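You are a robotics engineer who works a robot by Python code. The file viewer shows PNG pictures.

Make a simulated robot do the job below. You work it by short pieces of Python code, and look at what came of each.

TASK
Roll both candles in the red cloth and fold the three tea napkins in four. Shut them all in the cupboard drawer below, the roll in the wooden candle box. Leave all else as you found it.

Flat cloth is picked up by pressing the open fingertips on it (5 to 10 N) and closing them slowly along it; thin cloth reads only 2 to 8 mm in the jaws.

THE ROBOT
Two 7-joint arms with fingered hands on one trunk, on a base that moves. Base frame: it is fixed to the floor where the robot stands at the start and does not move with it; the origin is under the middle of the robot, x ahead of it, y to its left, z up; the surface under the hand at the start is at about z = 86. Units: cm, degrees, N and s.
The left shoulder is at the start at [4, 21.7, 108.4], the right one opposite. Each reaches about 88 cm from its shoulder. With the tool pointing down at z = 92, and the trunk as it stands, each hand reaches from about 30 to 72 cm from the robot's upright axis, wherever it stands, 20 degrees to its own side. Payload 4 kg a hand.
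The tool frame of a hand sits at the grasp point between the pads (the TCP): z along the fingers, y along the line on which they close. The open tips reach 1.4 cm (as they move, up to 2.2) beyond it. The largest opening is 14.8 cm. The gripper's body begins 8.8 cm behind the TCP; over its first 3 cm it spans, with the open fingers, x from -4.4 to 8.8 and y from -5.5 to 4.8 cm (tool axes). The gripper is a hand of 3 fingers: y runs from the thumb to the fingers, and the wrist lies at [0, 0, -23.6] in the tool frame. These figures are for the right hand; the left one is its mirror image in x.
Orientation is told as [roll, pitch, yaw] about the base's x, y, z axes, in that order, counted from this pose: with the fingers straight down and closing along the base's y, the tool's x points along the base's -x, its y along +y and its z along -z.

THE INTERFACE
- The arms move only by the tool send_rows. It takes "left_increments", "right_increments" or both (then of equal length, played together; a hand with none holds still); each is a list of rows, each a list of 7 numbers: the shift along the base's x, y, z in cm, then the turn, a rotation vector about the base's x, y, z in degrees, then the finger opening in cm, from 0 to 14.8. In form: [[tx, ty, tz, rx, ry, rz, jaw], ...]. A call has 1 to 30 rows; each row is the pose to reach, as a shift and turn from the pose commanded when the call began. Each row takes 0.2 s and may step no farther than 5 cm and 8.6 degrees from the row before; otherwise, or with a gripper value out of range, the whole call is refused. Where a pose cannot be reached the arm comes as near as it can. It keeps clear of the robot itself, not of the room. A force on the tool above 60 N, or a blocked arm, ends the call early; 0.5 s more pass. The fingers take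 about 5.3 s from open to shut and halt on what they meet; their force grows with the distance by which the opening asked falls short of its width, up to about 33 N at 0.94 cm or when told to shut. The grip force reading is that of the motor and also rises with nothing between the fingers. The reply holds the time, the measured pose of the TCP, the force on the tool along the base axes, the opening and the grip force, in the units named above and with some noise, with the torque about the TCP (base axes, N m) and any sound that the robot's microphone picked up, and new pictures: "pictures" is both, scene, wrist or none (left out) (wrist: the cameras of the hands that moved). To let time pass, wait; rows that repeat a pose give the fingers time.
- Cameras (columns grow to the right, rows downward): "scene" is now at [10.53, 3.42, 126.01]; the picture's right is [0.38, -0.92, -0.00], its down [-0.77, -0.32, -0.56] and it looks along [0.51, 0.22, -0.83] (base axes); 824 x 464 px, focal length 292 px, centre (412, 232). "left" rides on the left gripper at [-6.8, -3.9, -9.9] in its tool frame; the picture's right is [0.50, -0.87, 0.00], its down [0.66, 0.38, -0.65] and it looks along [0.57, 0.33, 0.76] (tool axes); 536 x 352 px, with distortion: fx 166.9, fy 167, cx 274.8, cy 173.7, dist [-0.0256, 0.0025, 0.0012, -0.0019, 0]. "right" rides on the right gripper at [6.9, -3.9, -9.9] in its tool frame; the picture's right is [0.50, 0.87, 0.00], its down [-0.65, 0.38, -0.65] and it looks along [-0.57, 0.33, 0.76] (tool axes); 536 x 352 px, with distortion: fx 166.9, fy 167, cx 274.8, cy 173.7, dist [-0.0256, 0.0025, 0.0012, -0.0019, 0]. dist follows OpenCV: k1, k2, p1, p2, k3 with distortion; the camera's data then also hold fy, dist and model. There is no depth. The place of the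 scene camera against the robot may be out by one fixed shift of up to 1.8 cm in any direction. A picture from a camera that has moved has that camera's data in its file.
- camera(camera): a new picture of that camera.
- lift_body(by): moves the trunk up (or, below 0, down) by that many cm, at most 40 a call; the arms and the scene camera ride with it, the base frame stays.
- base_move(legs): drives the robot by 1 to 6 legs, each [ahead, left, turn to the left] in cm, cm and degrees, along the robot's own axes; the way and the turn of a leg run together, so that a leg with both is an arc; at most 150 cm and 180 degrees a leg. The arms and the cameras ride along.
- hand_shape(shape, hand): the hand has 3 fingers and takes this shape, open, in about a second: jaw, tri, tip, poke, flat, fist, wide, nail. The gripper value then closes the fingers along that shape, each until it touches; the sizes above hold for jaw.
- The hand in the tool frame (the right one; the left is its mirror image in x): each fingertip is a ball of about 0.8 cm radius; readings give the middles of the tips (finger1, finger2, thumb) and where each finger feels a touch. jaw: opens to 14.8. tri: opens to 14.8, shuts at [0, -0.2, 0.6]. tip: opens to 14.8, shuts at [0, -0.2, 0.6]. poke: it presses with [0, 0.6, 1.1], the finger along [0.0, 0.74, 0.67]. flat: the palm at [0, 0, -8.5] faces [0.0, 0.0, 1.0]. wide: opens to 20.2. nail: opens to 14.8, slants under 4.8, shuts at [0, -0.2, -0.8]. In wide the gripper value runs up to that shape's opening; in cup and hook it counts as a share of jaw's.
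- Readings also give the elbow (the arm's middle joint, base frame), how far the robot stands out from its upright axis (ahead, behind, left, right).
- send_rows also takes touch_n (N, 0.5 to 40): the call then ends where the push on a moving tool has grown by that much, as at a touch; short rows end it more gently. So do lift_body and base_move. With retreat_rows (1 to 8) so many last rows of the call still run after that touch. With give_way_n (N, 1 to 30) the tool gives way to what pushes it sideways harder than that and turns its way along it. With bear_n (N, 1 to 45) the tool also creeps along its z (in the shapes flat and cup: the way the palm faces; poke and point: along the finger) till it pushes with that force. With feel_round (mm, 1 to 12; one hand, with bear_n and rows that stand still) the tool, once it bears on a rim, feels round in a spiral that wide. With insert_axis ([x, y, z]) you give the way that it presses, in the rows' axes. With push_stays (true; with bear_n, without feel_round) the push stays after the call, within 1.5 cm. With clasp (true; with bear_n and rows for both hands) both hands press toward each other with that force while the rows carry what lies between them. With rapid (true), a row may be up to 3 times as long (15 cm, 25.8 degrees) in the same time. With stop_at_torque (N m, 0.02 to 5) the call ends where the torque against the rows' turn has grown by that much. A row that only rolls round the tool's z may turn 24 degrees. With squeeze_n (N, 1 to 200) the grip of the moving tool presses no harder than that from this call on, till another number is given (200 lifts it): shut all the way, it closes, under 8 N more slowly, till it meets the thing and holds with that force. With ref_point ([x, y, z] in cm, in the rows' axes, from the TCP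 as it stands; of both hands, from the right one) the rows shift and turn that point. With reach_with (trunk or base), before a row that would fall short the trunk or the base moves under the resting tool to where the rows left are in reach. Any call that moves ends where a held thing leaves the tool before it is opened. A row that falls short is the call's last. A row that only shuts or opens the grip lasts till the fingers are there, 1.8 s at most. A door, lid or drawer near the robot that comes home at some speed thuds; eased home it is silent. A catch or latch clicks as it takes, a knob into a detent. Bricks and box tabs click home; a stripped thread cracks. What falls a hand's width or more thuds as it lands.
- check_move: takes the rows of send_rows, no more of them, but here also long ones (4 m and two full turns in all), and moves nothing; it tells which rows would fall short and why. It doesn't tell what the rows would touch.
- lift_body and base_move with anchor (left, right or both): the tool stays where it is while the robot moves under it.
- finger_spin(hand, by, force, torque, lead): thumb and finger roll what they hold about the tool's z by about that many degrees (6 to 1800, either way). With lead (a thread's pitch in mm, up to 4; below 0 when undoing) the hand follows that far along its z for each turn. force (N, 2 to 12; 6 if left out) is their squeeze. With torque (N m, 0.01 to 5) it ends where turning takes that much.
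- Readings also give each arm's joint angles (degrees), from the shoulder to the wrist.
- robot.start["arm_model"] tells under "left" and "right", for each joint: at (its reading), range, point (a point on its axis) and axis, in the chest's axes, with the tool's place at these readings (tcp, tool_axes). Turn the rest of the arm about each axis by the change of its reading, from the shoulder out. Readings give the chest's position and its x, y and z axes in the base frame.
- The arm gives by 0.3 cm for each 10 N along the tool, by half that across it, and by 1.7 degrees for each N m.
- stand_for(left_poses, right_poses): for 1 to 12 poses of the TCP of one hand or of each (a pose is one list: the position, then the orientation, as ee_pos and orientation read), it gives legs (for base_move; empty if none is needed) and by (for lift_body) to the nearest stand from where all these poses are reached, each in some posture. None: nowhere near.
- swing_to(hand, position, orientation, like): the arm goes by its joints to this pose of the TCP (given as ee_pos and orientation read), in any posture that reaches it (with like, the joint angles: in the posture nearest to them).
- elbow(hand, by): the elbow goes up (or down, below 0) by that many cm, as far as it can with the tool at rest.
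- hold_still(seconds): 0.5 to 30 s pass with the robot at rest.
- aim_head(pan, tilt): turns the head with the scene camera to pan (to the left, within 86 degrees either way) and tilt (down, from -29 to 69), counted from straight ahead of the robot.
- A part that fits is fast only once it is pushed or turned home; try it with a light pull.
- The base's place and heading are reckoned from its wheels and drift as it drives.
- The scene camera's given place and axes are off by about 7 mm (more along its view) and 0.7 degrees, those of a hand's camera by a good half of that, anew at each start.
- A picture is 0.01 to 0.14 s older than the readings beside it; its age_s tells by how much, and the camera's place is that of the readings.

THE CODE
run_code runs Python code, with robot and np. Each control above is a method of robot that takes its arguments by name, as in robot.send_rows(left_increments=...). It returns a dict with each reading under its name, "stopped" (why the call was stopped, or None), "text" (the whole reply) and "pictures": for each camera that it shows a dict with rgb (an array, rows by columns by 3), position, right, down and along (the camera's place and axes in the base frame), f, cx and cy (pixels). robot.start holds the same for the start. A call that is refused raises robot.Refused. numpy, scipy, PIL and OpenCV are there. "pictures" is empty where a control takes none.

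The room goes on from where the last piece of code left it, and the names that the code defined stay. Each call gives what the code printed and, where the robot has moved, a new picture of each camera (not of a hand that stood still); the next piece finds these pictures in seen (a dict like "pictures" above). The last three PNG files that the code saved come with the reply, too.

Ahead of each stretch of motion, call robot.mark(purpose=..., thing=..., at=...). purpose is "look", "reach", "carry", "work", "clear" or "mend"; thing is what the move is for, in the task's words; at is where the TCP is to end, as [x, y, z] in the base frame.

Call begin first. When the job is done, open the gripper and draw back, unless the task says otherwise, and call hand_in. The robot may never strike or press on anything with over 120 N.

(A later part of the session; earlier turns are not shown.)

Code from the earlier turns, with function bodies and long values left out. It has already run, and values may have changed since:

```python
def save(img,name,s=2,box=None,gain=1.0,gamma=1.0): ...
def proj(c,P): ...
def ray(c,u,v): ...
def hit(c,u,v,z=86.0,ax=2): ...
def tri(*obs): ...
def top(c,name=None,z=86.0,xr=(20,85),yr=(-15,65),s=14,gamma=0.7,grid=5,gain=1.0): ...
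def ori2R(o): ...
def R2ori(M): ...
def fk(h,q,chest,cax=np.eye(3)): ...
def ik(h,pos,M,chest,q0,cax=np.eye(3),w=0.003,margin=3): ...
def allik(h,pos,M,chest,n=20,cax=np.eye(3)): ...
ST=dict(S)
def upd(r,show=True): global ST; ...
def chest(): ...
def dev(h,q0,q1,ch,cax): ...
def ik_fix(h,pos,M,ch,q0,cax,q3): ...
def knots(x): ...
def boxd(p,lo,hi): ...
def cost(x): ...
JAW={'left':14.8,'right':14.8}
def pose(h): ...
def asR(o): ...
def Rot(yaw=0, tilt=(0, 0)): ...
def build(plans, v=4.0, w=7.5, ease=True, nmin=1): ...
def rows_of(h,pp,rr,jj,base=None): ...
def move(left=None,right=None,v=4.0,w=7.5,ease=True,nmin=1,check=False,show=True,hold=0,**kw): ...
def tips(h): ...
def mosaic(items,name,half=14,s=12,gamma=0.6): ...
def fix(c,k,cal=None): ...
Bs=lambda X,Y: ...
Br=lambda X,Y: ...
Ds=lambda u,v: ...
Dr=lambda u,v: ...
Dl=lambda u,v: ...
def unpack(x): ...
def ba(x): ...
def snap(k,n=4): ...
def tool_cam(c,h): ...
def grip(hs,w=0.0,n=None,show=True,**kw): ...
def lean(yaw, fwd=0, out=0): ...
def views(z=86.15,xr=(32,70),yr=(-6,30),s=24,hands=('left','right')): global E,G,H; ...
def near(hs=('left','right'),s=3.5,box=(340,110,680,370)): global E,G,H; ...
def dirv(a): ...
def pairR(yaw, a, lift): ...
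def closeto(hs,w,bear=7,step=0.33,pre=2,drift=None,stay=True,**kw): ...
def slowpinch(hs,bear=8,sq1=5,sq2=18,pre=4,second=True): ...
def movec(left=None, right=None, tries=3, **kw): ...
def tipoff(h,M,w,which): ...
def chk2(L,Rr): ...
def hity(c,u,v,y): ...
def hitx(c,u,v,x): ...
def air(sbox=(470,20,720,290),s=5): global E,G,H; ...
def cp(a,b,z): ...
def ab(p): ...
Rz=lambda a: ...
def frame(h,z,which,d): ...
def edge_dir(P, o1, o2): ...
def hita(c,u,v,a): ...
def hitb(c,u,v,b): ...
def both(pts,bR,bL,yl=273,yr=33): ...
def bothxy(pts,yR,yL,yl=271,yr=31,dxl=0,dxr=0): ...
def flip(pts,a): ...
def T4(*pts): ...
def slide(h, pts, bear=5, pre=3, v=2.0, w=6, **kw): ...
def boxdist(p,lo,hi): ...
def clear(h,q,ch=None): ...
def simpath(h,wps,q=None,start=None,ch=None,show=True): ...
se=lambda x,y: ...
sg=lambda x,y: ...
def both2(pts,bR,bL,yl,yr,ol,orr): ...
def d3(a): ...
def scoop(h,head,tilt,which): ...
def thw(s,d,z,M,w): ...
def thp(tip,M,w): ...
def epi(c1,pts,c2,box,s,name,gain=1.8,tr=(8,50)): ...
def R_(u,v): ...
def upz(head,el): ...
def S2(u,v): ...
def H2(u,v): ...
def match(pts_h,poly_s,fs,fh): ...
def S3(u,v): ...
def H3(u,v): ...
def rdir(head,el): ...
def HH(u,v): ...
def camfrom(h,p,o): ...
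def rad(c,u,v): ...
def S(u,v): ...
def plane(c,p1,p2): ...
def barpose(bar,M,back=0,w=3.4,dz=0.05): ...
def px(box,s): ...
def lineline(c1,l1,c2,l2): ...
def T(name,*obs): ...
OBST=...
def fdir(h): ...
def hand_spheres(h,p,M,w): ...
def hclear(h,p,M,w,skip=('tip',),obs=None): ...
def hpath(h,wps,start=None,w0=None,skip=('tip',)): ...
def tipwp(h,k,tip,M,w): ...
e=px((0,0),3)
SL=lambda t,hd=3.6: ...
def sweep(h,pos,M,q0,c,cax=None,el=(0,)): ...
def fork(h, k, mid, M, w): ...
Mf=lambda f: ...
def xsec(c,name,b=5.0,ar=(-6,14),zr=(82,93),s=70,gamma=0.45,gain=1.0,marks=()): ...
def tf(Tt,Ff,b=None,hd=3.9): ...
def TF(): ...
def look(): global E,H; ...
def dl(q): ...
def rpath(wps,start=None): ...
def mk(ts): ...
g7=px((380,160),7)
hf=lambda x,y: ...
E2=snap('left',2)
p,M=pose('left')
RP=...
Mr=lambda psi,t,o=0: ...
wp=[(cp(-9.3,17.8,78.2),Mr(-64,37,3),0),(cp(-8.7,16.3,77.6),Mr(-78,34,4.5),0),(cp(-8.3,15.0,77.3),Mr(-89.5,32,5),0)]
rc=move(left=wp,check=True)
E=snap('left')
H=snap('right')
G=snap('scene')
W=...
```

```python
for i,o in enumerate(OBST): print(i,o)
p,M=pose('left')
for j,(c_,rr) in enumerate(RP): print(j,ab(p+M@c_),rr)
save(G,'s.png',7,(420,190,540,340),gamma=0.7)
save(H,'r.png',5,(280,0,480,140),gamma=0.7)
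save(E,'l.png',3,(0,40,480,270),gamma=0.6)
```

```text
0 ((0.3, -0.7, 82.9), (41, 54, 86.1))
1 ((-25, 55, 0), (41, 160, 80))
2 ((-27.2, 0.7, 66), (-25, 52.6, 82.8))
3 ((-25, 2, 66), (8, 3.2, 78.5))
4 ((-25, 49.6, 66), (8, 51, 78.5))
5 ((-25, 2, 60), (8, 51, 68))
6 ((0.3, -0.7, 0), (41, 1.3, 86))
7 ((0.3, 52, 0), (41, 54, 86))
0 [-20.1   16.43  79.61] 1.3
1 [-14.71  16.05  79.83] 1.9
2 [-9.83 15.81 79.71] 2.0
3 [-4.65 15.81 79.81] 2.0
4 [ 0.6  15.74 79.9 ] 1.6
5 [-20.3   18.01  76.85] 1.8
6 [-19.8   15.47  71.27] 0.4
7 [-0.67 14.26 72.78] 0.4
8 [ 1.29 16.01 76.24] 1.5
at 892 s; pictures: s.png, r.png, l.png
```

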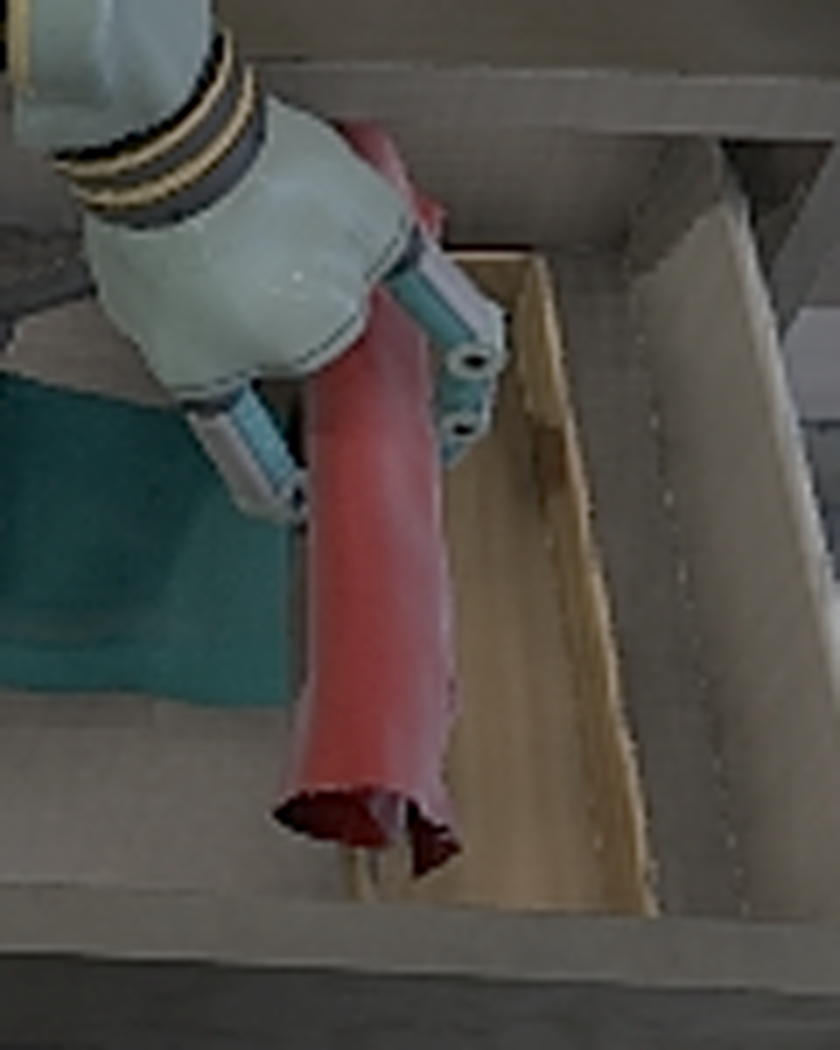

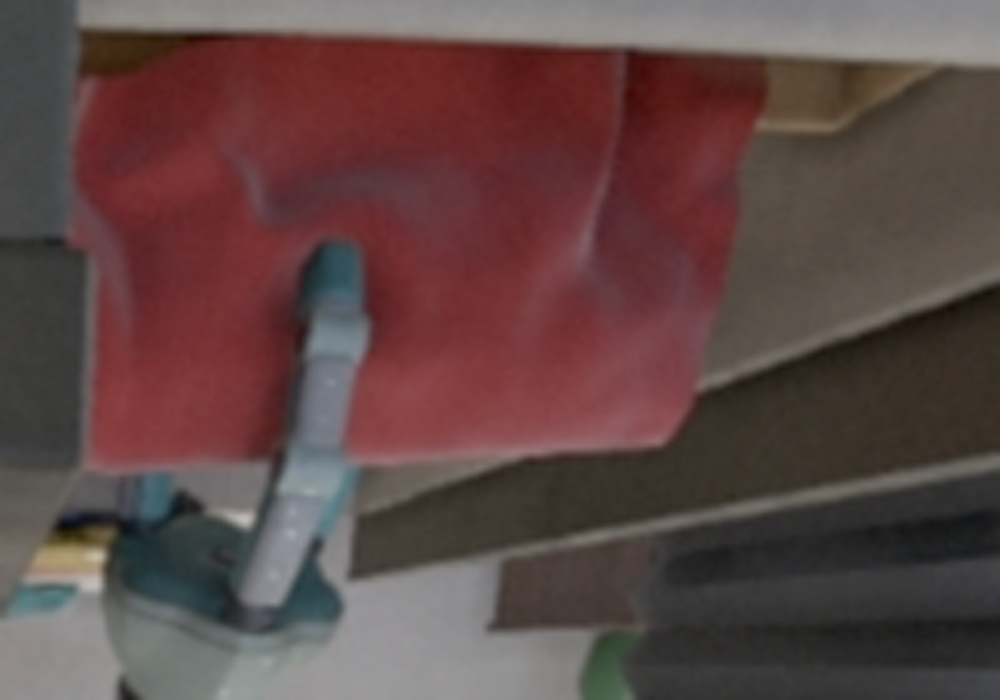

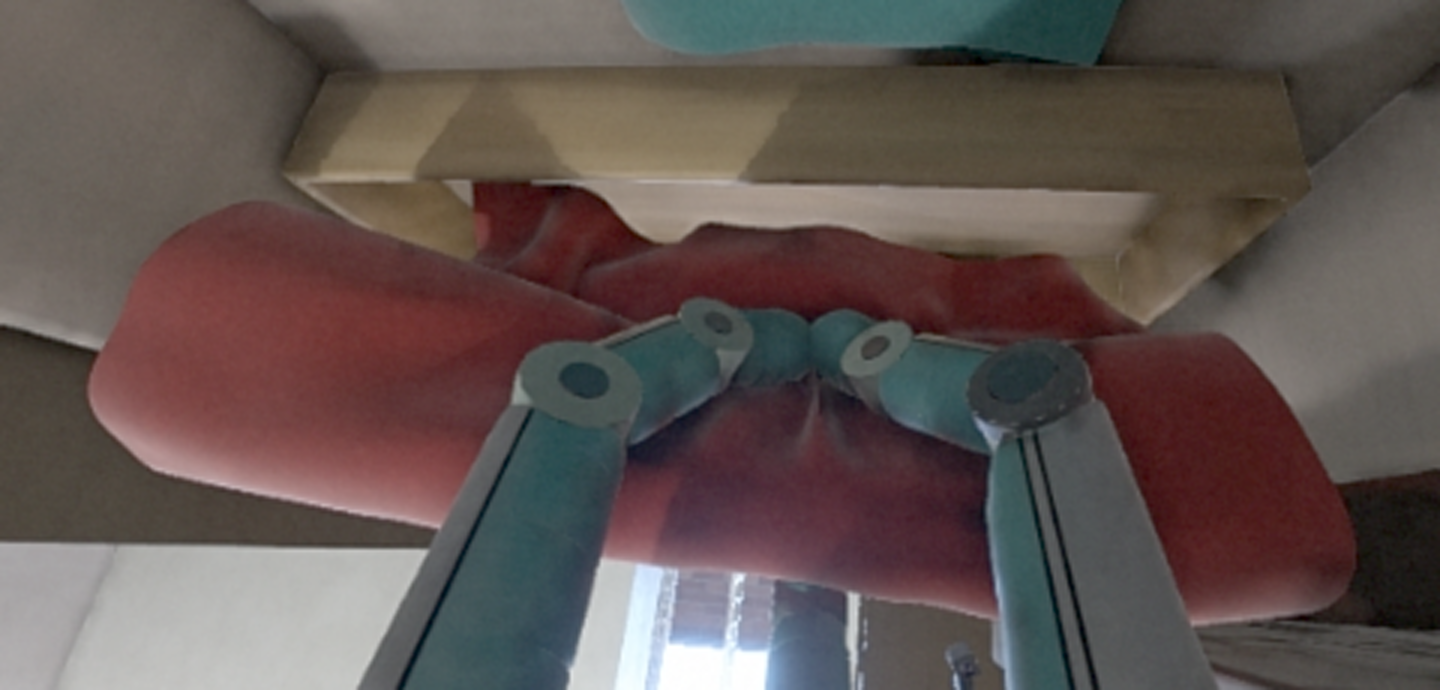

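```python
BOX=[((-24.1,15.45,68),(4.7,16.05,71.6)),((-24.1,6.9,68),(4.7,7.5,71.6)),((-24.1,6.9,68),(4.7,16,68.9))]
def show(p,M,w):
    S_=hand_spheres('left',np.array(p,float),M,w)
    print(ab(p),w,[min((round(boxdist(c,*o)-rr,1),n) for n,c,rr in S_) for o in BOX])
for b,z,t,w in [(14.8,75,30,1),(12.6,72.4,25,1),(11.1,70.6,20,1),(11.1,70.6,12,1),(11.3,70.8,15,1),(11.5,71,15,3),(11.8,71.4,15,4.5),(12,72,15,6),(11.5,71.4,10,4.5),(11.5,72,10,6)]:
    show(cp(-8.2,b,z),Mr(-89.5,t,5),w)
for n,c,rr in hand_spheres('left',cp(-8.2,11.1,70.6),Mr(-89.5,20,5),1): print(n,ab(c),rr)
```

```text
[-8.2 14.8 75. ] 1 [(np.float64(1.7), 'th tip'), (np.float64(6.1), 'f2 tip'), (np.float64(4.4), 'th tip')]
[-8.2 12.6 72.4] 1 [(np.float64(0.5), 'th mid'), (np.float64(3.0), 'f2 tip'), (np.float64(1.8), 'th tip')]
[-8.2 11.1 70.6] 1 [(np.float64(0.1), 'th kn'), (np.float64(0.9), 'f2 mid'), (np.float64(0.0), 'th tip')]
[-8.2 11.1 70.6] 1 [(np.float64(0.7), 'th kn'), (np.float64(0.4), 'f2 mid'), (np.float64(0.1), 'th tip')]
[-8.2 11.3 70.8] 1 [(np.float64(0.6), 'th kn'), (np.float64(0.9), 'f2 mid'), (np.float64(0.3), 'th tip')]
[-8.2 11.5 71. ] 3 [(np.float64(0.6), 'th kn'), (np.float64(0.8), 'f2 tip'), (np.float64(0.3), 'th tip')]
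[-8.2 11.8 71.4] 4.5 [(np.float64(0.2), 'th mid'), (np.float64(0.4), 'f2 tip'), (np.float64(0.5), 'th tip')]
[-8.2 12.  72. ] 6 [(np.float64(0.1), 'th mid'), (np.float64(0.2), 'f2 tip'), (np.float64(0.9), 'th tip')]
[-8.2 11.5 71.4] 4.5 [(np.float64(0.6), 'th mid'), (np.float64(0.1), 'f2 tip'), (np.float64(0.6), 'th tip')]
[-8.2 11.5 72. ] 6 [(np.float64(0.7), 'th mid'), (np.float64(-0.3), 'f2 tip'), (np.float64(1.1), 'th tip')]
f1 tip [-9.39 11.52 69.91] 0.8
f1 mid [-11.    13.21  71.68] 0.9
f1 kn [-12.61  14.91  73.45] 1.1
f1 prox [-11.6   15.4   76.07] 1.1
f2 tip [-8.22  9.67 70.48] 0.8
f2 mid [-8.01  8.46 73.15] 0.9
f2 kn [-7.79  7.25 75.81] 1.1
f2 prox [-7.58  9.02 78.03] 1.1
th tip [-7.14 11.5  69.72] 0.8
th mid [-5.22 13.16 71.18] 0.9
th kn [-3.29 14.82 72.65] 1.1
th prox [-3.83 15.33 75.39] 1.1
body [-5.5  11.57 80.87] 1.4
body [-8.22 11.26 81.23] 1.4
body [-10.43  12.85  80.84] 1.4
body [-10.84  15.42  79.94] 1.4
body [-9.21 17.46 79.05] 1.4
body [-6.5  17.77 78.7 ] 1.4
body [-4.29 16.18 79.08] 1.4
body [-3.87 13.61 79.98] 1.4
body [-5.25 12.59 83.68] 1.4
body [-7.96 12.28 84.04] 1.4
body [-10.17  13.88  83.65] 1.4
body [-10.59  16.45  82.75] 1.4
body [-8.96 18.49 81.86] 1.4
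body [-6.25 18.8  81.5 ] 1.4
body [-4.04 17.2  81.89] 1.4
body [-3.62 14.63 82.79] 1.4
body [-5.   13.62 86.49] 1.4
body [-7.71 13.3  86.84] 1.4
body [-9.92 14.9  86.46] 1.4
body [-10.34  17.47  85.56] 1.4
body [-8.71 19.51 84.67] 1.4
body [-6.   19.82 84.31] 1.4
body [-3.78 18.23 84.7 ] 1.4
body [-3.37 15.65 85.6 ] 1.4
body [-4.74 14.64 89.29] 1.4
body [-7.46 14.33 89.65] 1.4
body [-9.67 15.93 89.27] 1.4
body [-10.08  18.5   88.37] 1.4
body [-8.46 20.54 87.48] 1.4
body [-5.74 20.85 87.12] 1.4
body [-3.53 19.25 87.5 ] 1.4
body [-3.12 16.68 88.4 ] 1.4
wrist [-6.21 19.16 92.69] 5.5
cam [-7.51 22.31 78.2 ] 2.4
at 892 s; pictures: none, as the robot has not moved
```

```python
robot.mark(purpose='carry',thing='the roll into the wooden candle box',at=[float(x) for x in cp(-8.2,11.2,70.8)])
W=[(cp(-8.25,14.4,75),Mr(-89.5,28,5),0.0),(cp(-8.2,12.4,72.4),Mr(-89.5,21,5),0.0)]
simpath('left',W)
r=move(left=W,v=1.0,w=2.5,check=True)
r=move(left=W,v=1.0,w=2.5,touch_n=6)
print(ab(pose('left')[0]),ST['left_joint angles'])
E=snap('left');H=snap('right');G=snap('scene')
save(G,'s.png',7,(420,190,540,340),gamma=0.7)
save(H,'r.png',5,(280,0,480,140),gamma=0.7)
save(E,'l.png',3,(0,40,536,290),gamma=0.6)
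```

```text
l [25.6  6.6 75. ] q [  95.   -7. -144.   72.  -23.   29.   47.] err 0.00 elb [ 15.  33. 116.] wr [27. 18. 96.] clear 8.5
l [25.7  4.6 72.4] q [  91.  -13. -144.   63.  -37.   36.   58.] err 0.00 elb [ 14.  29. 113.] wr [27. 13. 94.] clear 7.6
8 rows: every row is in reach
left fingertips at the last pose, as now bent (base frame): [[25.1, 4.9, 72.1], [25.9, 3.5, 72.5], [26.5, 4.9, 71.9]]
t=894.6 stop=None
  l p=[25.79, 4.63, 72.4] o=[15.4, 15.3, 125.6] F=[0.1, -0.5, 0.0] w=1.03 g=13.6 q=[93, -14, -146, 64, -31, 34, 55]
  r p=[37.15, -8.2, 91.39] o=[44.6, -51.9, 41.4] F=[-2.0, 1.5, -1.5] w=0.5 g=0.0 q=[71, 42, -72, 41, -72, 106, -12]
   ["left joints allow a turn about the tool's z of: [240.0, -110.0]", 'stops so far: 1']
[-8.13 12.4  72.4 ] [93.3, -14.1, -146.6, 64.7, -31.1, 34.8, 55.9]
at 895 s; pictures: scene, left, s.png, r.png, l.png
```

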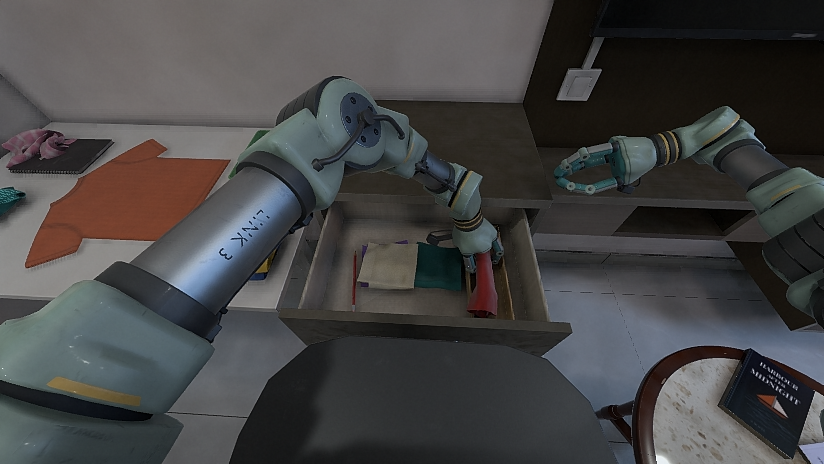

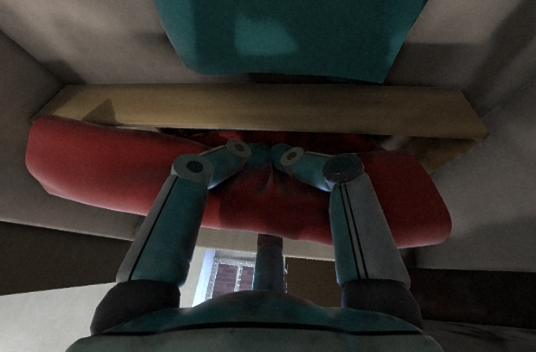

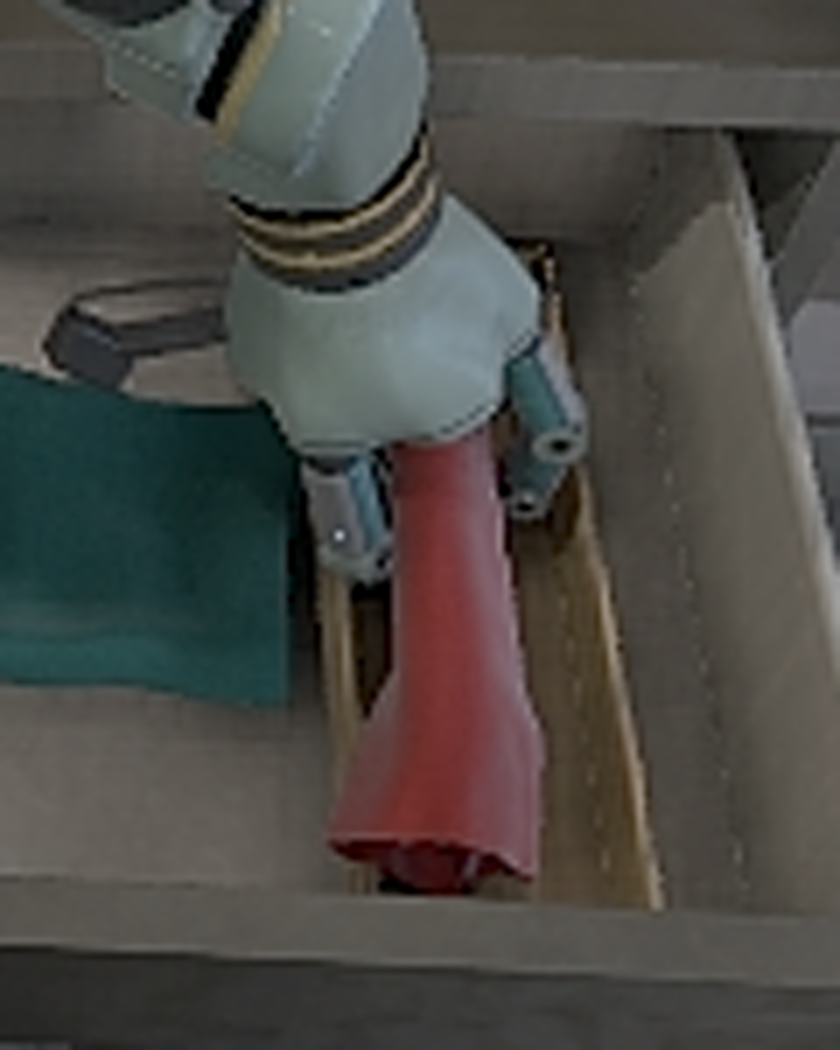

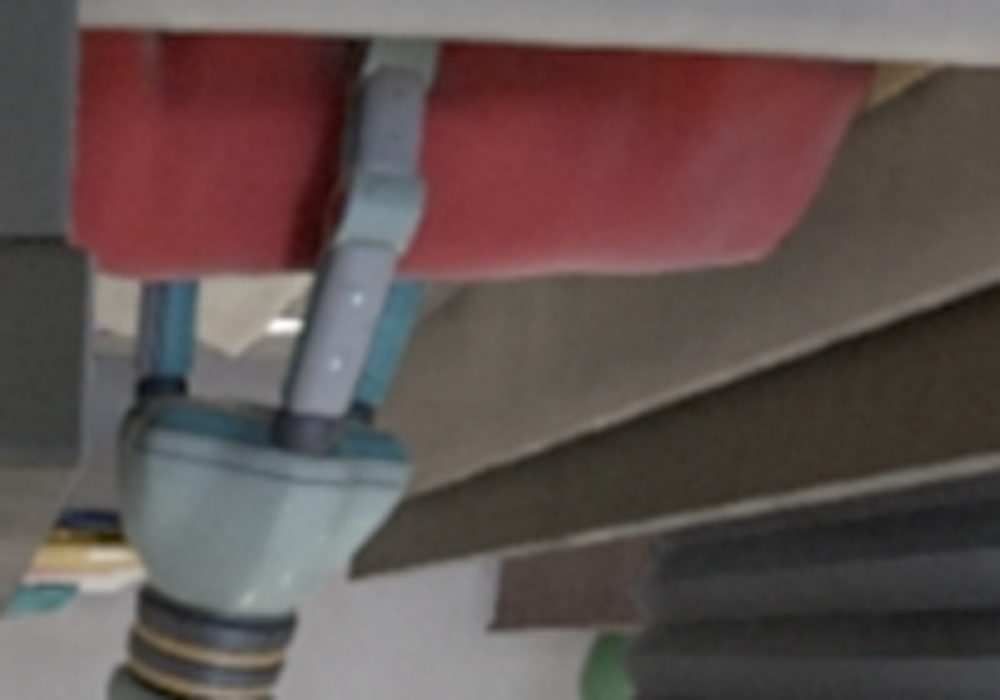

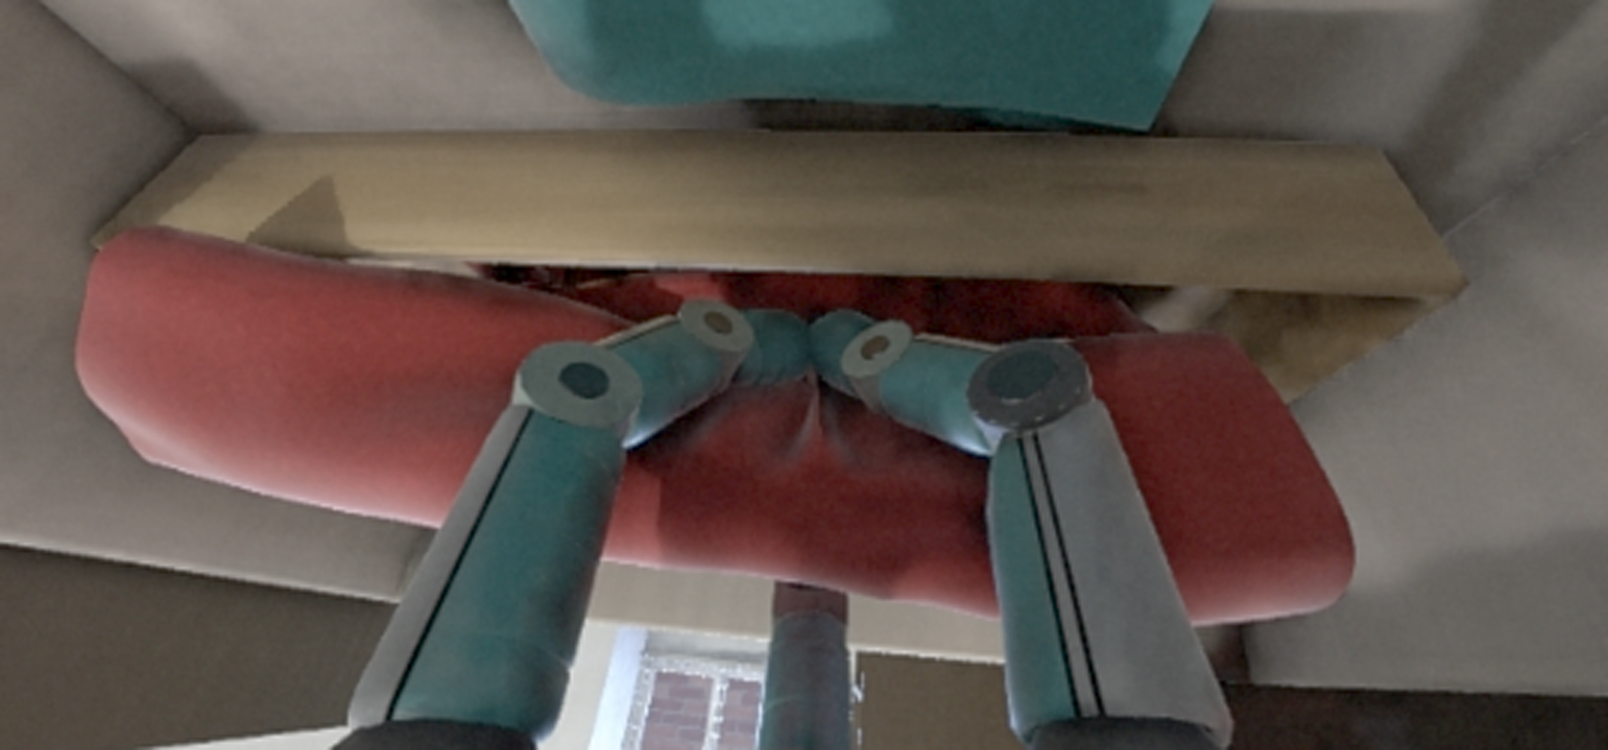

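```python
for b,z,t,w,ps in [(11.4,71.8,19,1,-86),(11.0,70.8,17,1,-86),(11.0,70.6,17,1,-86)]:
    show(cp(-8.2,b,z),Mr(ps,t,5),w)
W=[(cp(-8.2,11.3,71.8),Mr(-86,19,5),0.0),(cp(-8.2,11.0,70.8),Mr(-86,17,5),0.0)]
simpath('left',W);hpath('left',W)
r=move(left=W,v=0.7,w=2.0,check=True)
r=move(left=W,v=0.7,w=2.0,touch_n=4)
print(ab(pose('left')[0]),ST['left_joint angles'])
E=snap('left');H=snap('right');G=snap('scene')
save(G,'s.png',7,(420,190,540,340),gamma=0.7)
save(H,'r.png',5,(280,0,480,140),gamma=0.7)
save(E,'l.png',3,(0,40,536,290),gamma=0.6)
```

```text
[-8.2 11.4 71.8] 1 [(np.float64(1.1), 'th mid'), (np.float64(1.7), 'f2 tip'), (np.float64(1.2), 'th tip')]
[-8.2 11.  70.8] 1 [(np.float64(0.4), 'th kn'), (np.float64(0.9), 'f2 mid'), (np.float64(0.2), 'th tip')]
[-8.2 11.  70.6] 1 [(np.float64(0.3), 'th kn'), (np.float64(0.7), 'f2 mid'), (np.float64(0.0), 'th tip')]
l [25.8  3.5 71.8] q [  91.  -15. -144.   61.  -41.   37.   66.] err 0.00 elb [ 14.  28. 112.] wr [27. 11. 94.] clear 7.7
l [25.8  3.2 70.8] q [  89.  -17. -144.   58.  -44.   40.   67.] err 0.00 elb [ 13.  27. 111.] wr [27. 10. 93.] clear 7.5
   hand [-8.2 11.3 71.8] (np.float64(2.4), 'body', 0)
   hand [-8.2 11.  70.8] (np.float64(2.5), 'body', 0)
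5 rows: every row is in reach
left fingertips at the last pose, as now bent (base frame): [[25.1, 3.5, 70.5], [26.0, 2.1, 70.8], [26.4, 3.5, 70.3]]
t=896.4 stop=None
  l p=[25.79, 3.22, 70.82] o=[13.2, 12.2, 128.3] F=[0.4, -0.1, 0.6] w=1.03 g=13.5 q=[89, -17, -144, 59, -42, 38, 67]
  r p=[37.16, -8.19, 91.43] o=[44.6, -51.9, 41.4] F=[-2.9, 1.7, -1.6] w=0.5 g=0.0 q=[71, 42, -72, 41, -72, 106, -12]
   ["left joints allow a turn about the tool's z of: [250.0, -100.0]", 'stops so far: 1']
[-8.21 11.   70.82] [89.6, -17.0, -144.9, 59.0, -42.7, 38.9, 67.3]
at 896 s; pictures: scene, left, s.png, r.png, l.png
```

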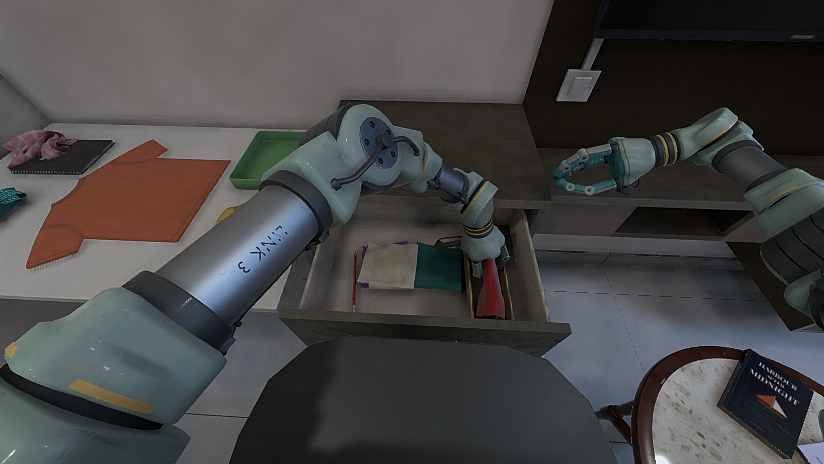

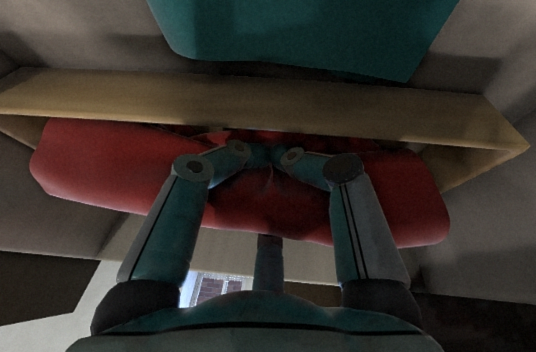

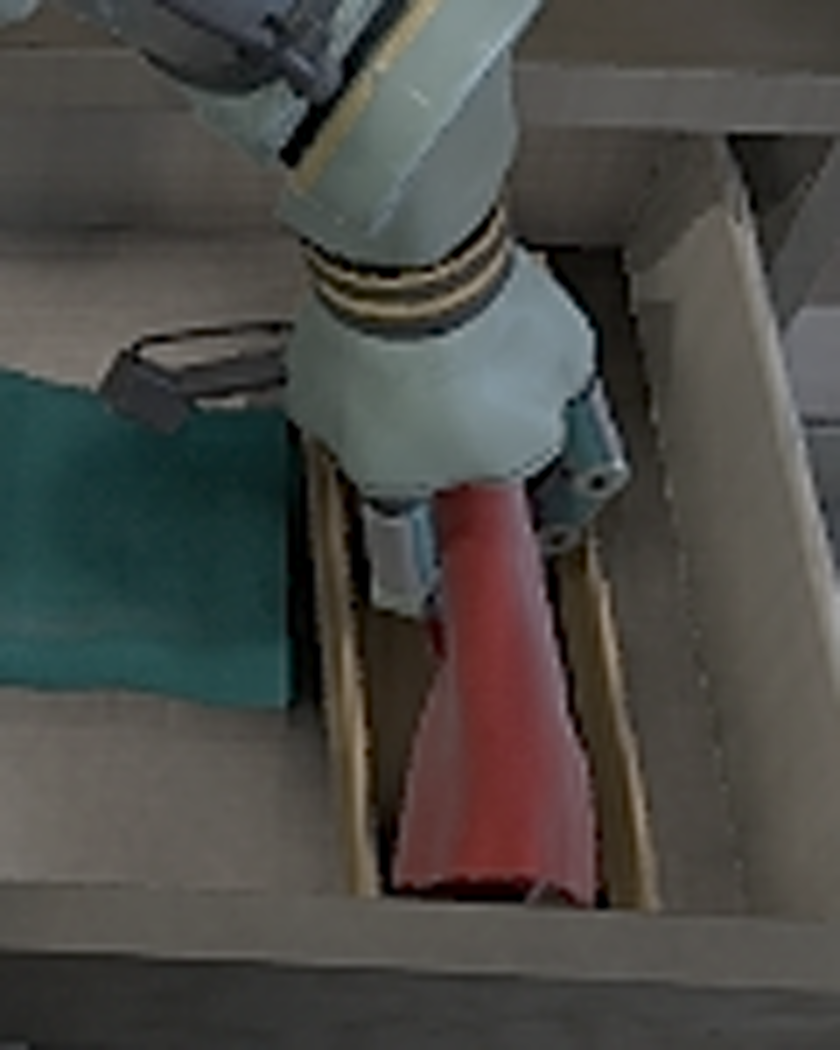

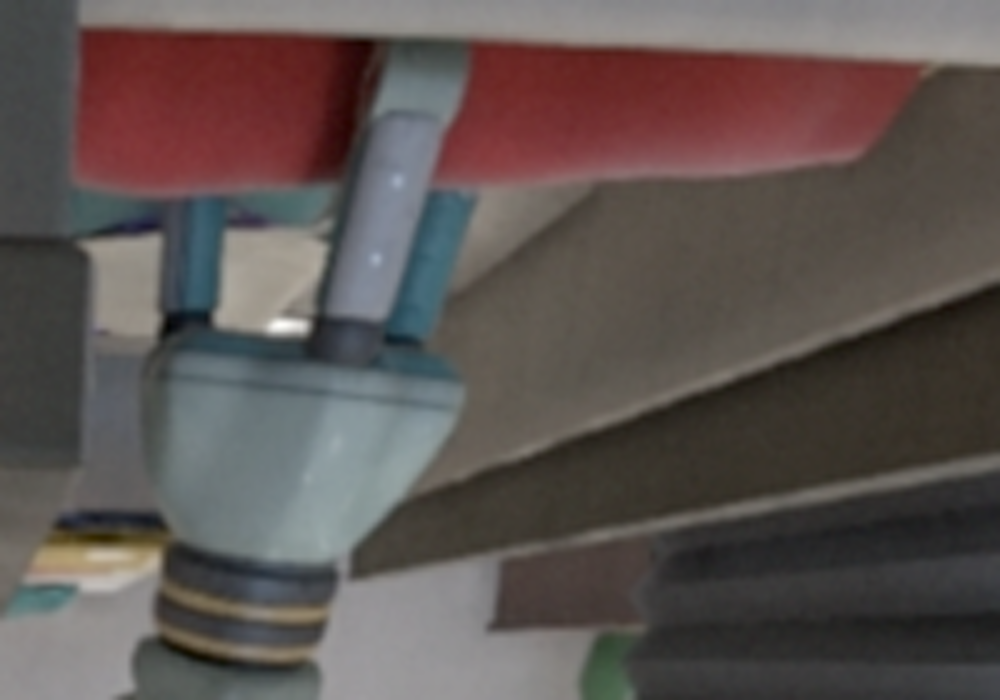

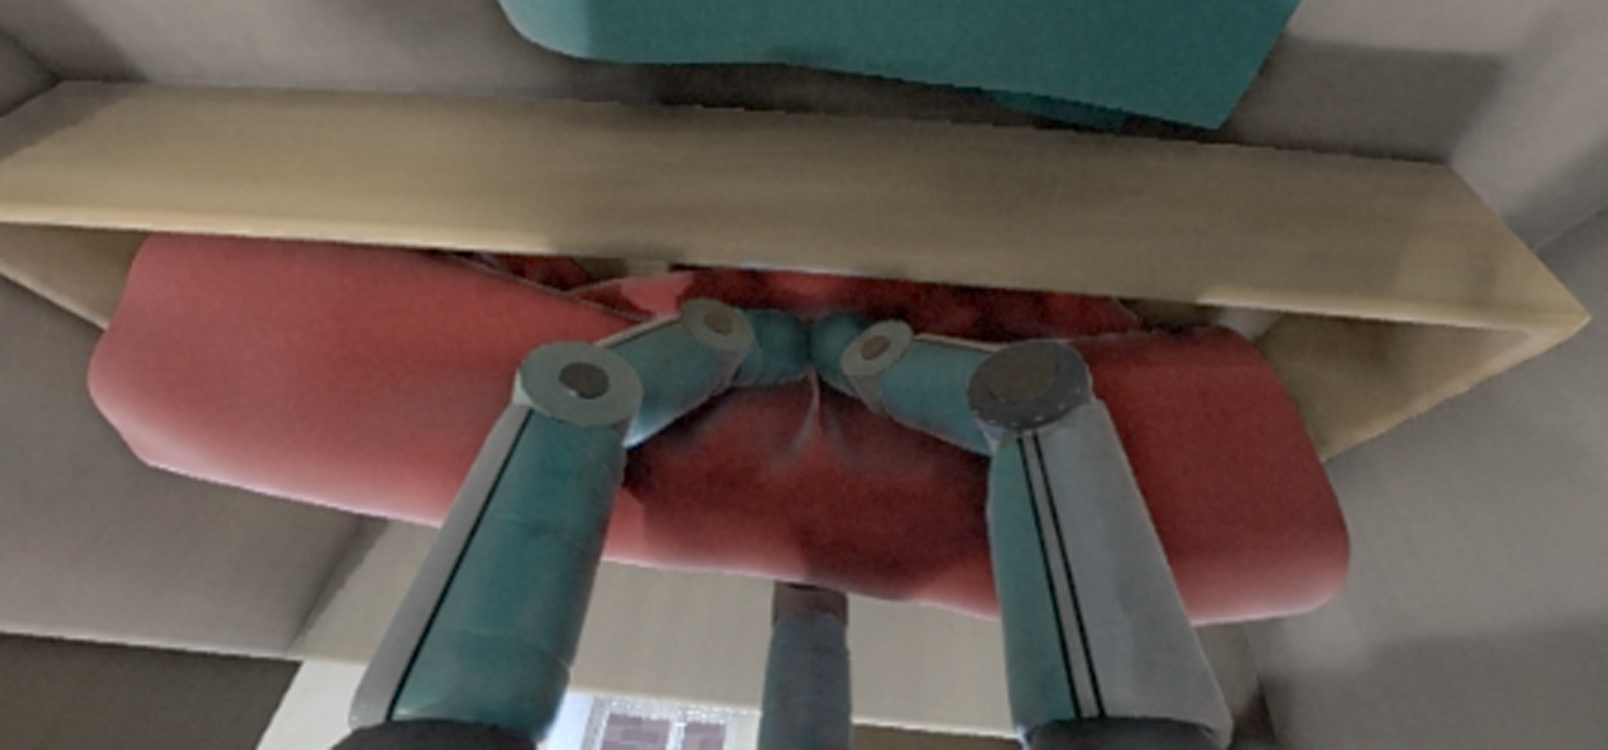

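```python
for b,z,t,w,ps in [(11.2,70.8,17,2.5,-86),(11.55,71.1,17,4.4,-86),(12.0,72,17,5.6,-86),(12.4,73.2,17,6.5,-86)]:
    show(cp(-8.2,b,z),Mr(ps,t,5),w)
JAW['left']=1.03
W=[(cp(-8.2,11.2,70.8),Mr(-86,17,5),2.5),(cp(-8.2,11.55,71.1),Mr(-86,17,5),4.4)]
r=move(left=W,v=0.3,w=2.0,nmin=10,ease=False,hold=1)
print(ab(pose('left')[0]),ST['left_joint angles'],r['text'])
E=snap('left');H=snap('right');G=snap('scene')
save(G,'s.png',7,(420,190,540,340),gamma=0.7)
save(H,'r.png',5,(280,0,480,140),gamma=0.7)
save(E,'l.png',3,(0,40,536,290),gamma=0.6)
```

```text
[-8.2 11.2 70.8] 2.5 [(np.float64(0.3), 'th kn'), (np.float64(0.8), 'f2 tip'), (np.float64(0.1), 'th tip')]
[-8.2  11.55 71.1 ] 4.4 [(np.float64(0.2), 'th mid'), (np.float64(0.2), 'f2 tip'), (np.float64(0.2), 'th tip')]
[-8.2 12.  72. ] 5.6 [(np.float64(-0.1), 'th mid'), (np.float64(0.4), 'f2 tip'), (np.float64(0.9), 'th tip')]
[-8.2 12.4 73.2] 6.5 [(np.float64(0.3), 'th tip'), (np.float64(1.6), 'f2 tip'), (np.float64(2.0), 'th tip')]
t=899.2 stop=None
  l p=[25.8, 3.77, 71.08] o=[13.2, 12.1, 128.8] F=[0.8, -0.7, 1.5] w=3.84 g=1.1 q=[86, -11, -133, 60, -63, 44, 76]
  r p=[37.14, -8.19, 91.45] o=[44.6, -51.9, 41.4] F=[-2.8, 1.8, -0.9] w=0.5 g=0.0 q=[71, 42, -72, 40, -72, 107, -12]
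   ["left joints allow a turn about the tool's z of: [250.0, -100.0]", 'stops so far: 1']
[-8.17 11.54 71.08] [86.4, -11.9, -133.8, 60.4, -63.3, 44.3, 76.0] time_s: 899.2
left_ee_pos: [25.8, 3.77, 71.08]
left_orientation: [13.2, 12.1, 128.8]
left_ft_force: [0.8, -0.7, 1.5]
left_wrist_torque: [0.18, 0.09, -0.02]
left_width: 3.84
left_gripper_force: 1.1
left_shape: jaw
left_fingertips: [[-1.55, 0.47, 0.15], [1.91, 1.11, 0.32], [-0.04, -2.2, 0.27]]
left_touch: [[-1.0, 0.81, 1.05], -, -]
left_joint angles: [86.4, -11.9, -133.8, 60.4, -63.3, 44.3, 76.0]
left_elbow: [13.7, 29.6, 110.3]
right_ee_pos: [37.14, -8.19, 91.45]
right_orientation: [44.6, -51.9, 41.4]
right_ft_force: [-2.8, 1.8, -0.9]
right_wrist_torque: [0.01, -0.08, -0.43]
right_width: 0.5
right_gripper_force: 0.0
right_shape: jaw
right_fingertips: [[0.98, 0.47, 0.6], [-0.86, 0.61, 0.65], [-0.01, -1.11, 0.51]]
right_joint angles: [71.6, 42.2, -72.6, 40.9, -72.6, 107.0, -12.6]
right_elbow: [10.1, -26.8, 106.4]
left joints allow a turn about the tool's z of: [250.0, -100.0]
trunk travel left (down, up): [-31.8, 18.8]
robot x, y, heading: [-24.76, 14.7, 4.0]
stands out: [66.0, 28.0, 28.0, 54.0]
chest position: [-23.94, 14.83, 114.57]
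chest axes: [[0.9977, 0.067, -0.0052], [-0.067, 0.9977, 0.0021], [0.0053, -0.0018, 1.0]]
head pan, tilt: [3.1, 52.1]
stops so far: 1
at 900 s; pictures: scene, left, s.png, r.png, l.png
```

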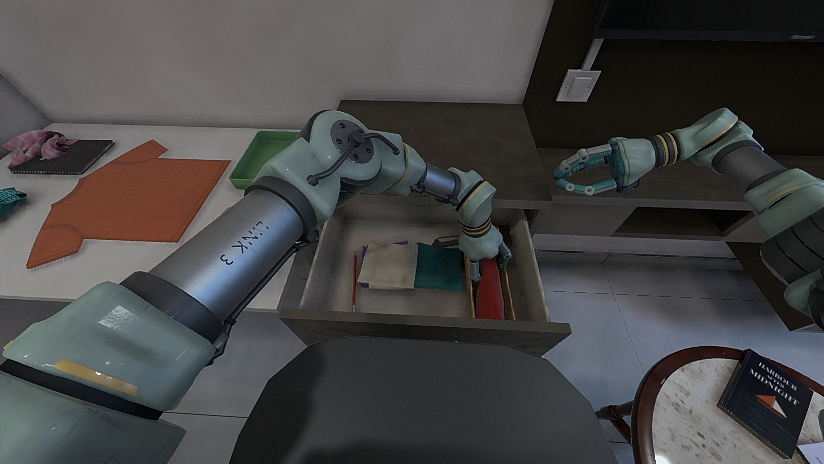

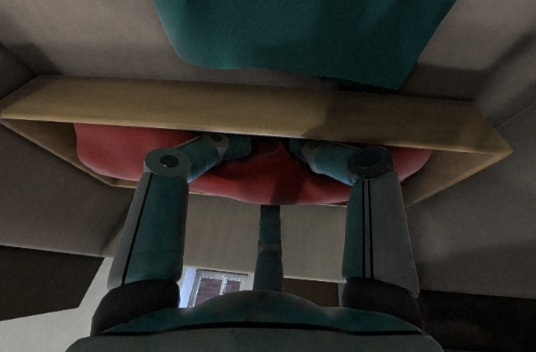

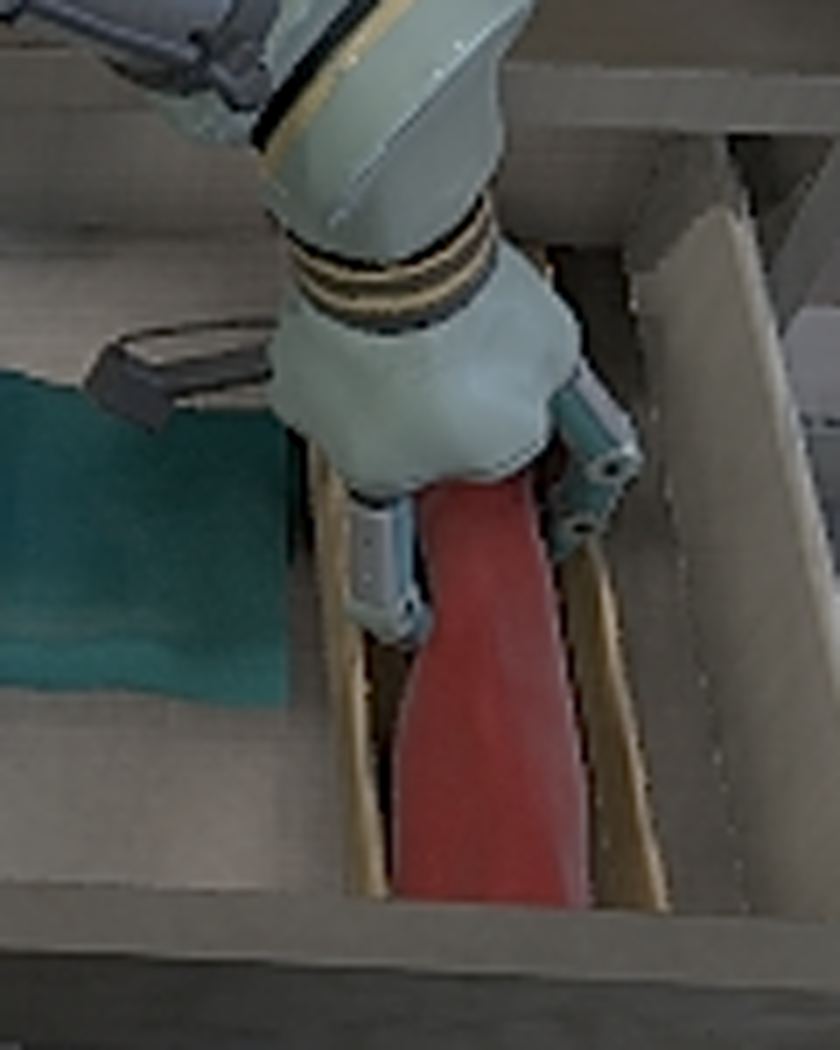

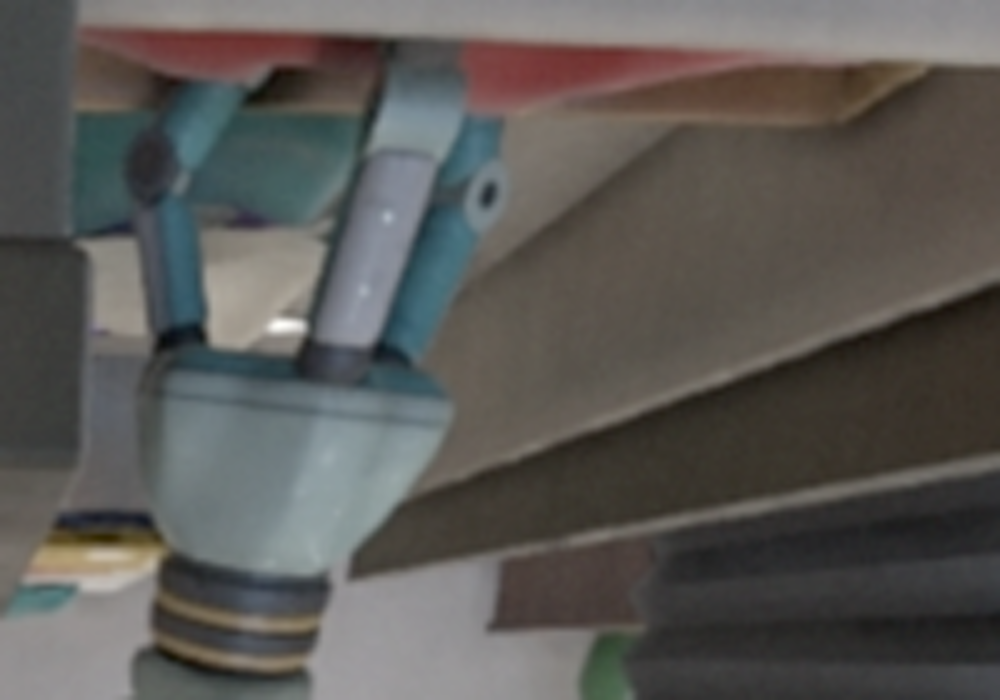

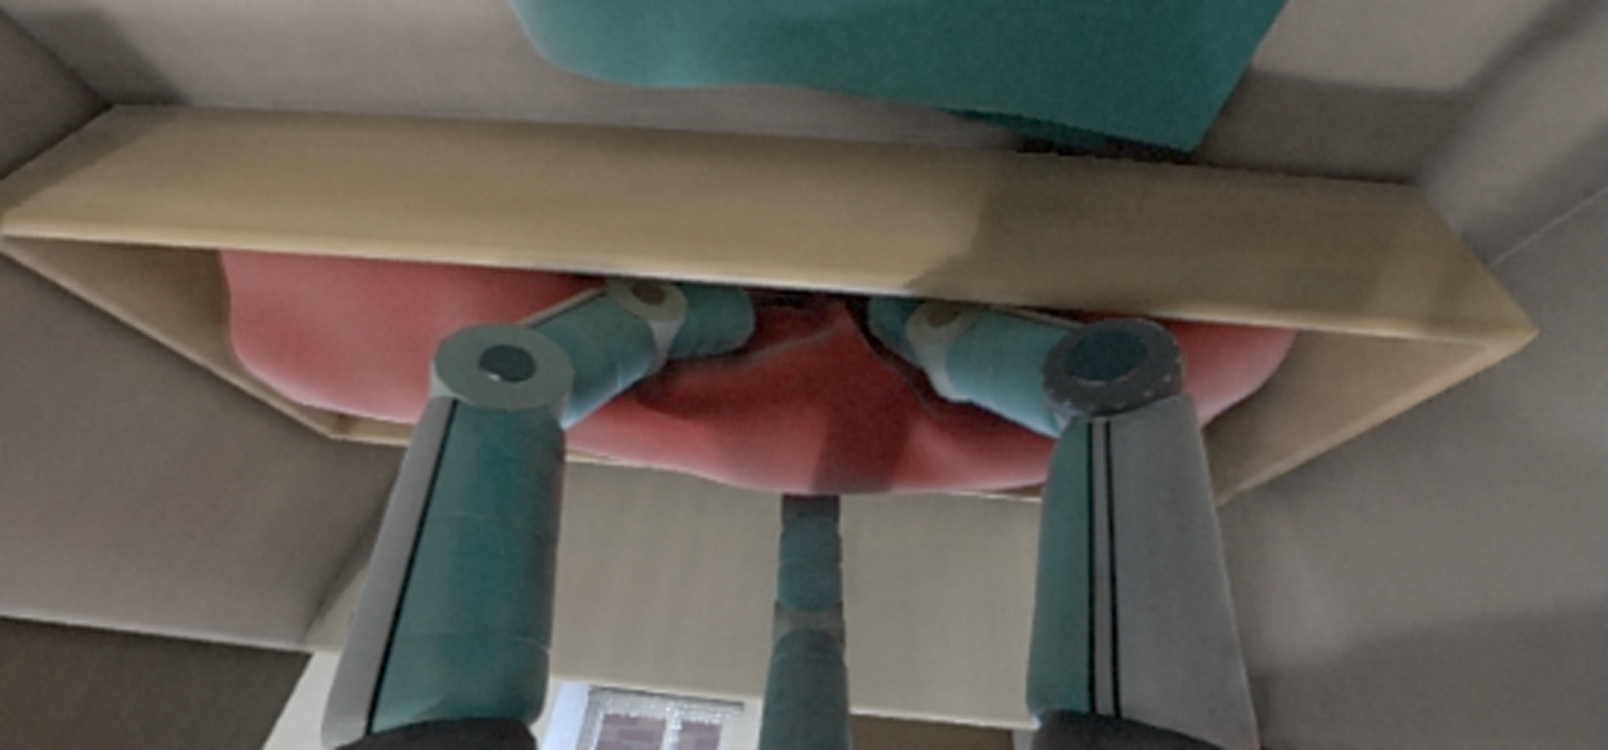

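```python
print([ab(t) for t in tips('left')])
def show2(p,M,w):
    S_=hand_spheres('left',np.array(p,float),M,w)
    print(ab(p),w,[min((float(round(boxdist(c,*o)-rr,1)),n) for n,c,rr in S_) for o in BOX],[ab(c).round(1).tolist() for n,c,rr in S_ if 'tip' in n])
for b,z,t,w,ps in [(11.55,71.1,17,3,-86),(11.6,71.5,16,5.2,-86),(11.6,72.0,16,6.4,-86),(11.6,72.6,16,7.4,-86),(11.8,73.6,16,8,-86),(12.2,75,16,8,-86)]:
    show2(cp(-8.2,b,z),Mr(ps,t,5),w)
save(E,'l.png',6,(170,110,380,230),gamma=0.5)
```

```text
[array([-9.45, 12.49, 70.72]), array([-8.01,  9.34, 71.42]), array([-6.4 , 12.66, 70.32])]
[-8.2  11.55 71.1 ] 3 [(0.4, 'th mid'), (0.9, 'f2 tip'), (0.3, 'th tip')] [[-10.3, 12.4, 70.4], [-8.1, 9.2, 71.2], [-6.4, 12.6, 70.0]]
[-8.2 11.6 71.5] 5.2 [(0.0, 'th mid'), (-0.1, 'f2 tip'), (0.5, 'th tip')] [[-11.3, 12.9, 70.7], [-8.0, 8.2, 71.9], [-5.4, 13.2, 70.2]]
[-8.2 11.6 72. ] 6.4 [(0.1, 'th mid'), (0.1, 'f2 tip'), (0.9, 'th tip')] [[-11.8, 13.2, 71.2], [-7.9, 7.6, 72.5], [-5.0, 13.6, 70.6]]
[-8.2 11.6 72.6] 7.4 [(0.4, 'th mid'), (0.9, 'f2 tip'), (1.4, 'th tip')] [[-12.3, 13.4, 71.8], [-7.9, 7.1, 73.3], [-4.5, 13.8, 71.1]]
[-8.2 11.8 73.6] 8 [(0.5, 'th tip'), (1.9, 'f2 tip'), (2.3, 'th tip')] [[-12.6, 13.7, 72.7], [-7.9, 7.0, 74.3], [-4.3, 14.2, 72.0]]
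[-8.2 12.2 75. ] 8 [(1.2, 'th tip'), (3.3, 'f2 tip'), (3.7, 'th tip')] [[-12.6, 14.1, 74.1], [-7.9, 7.4, 75.7], [-4.3, 14.6, 73.4]]
at 900 s; pictures: l.png
```

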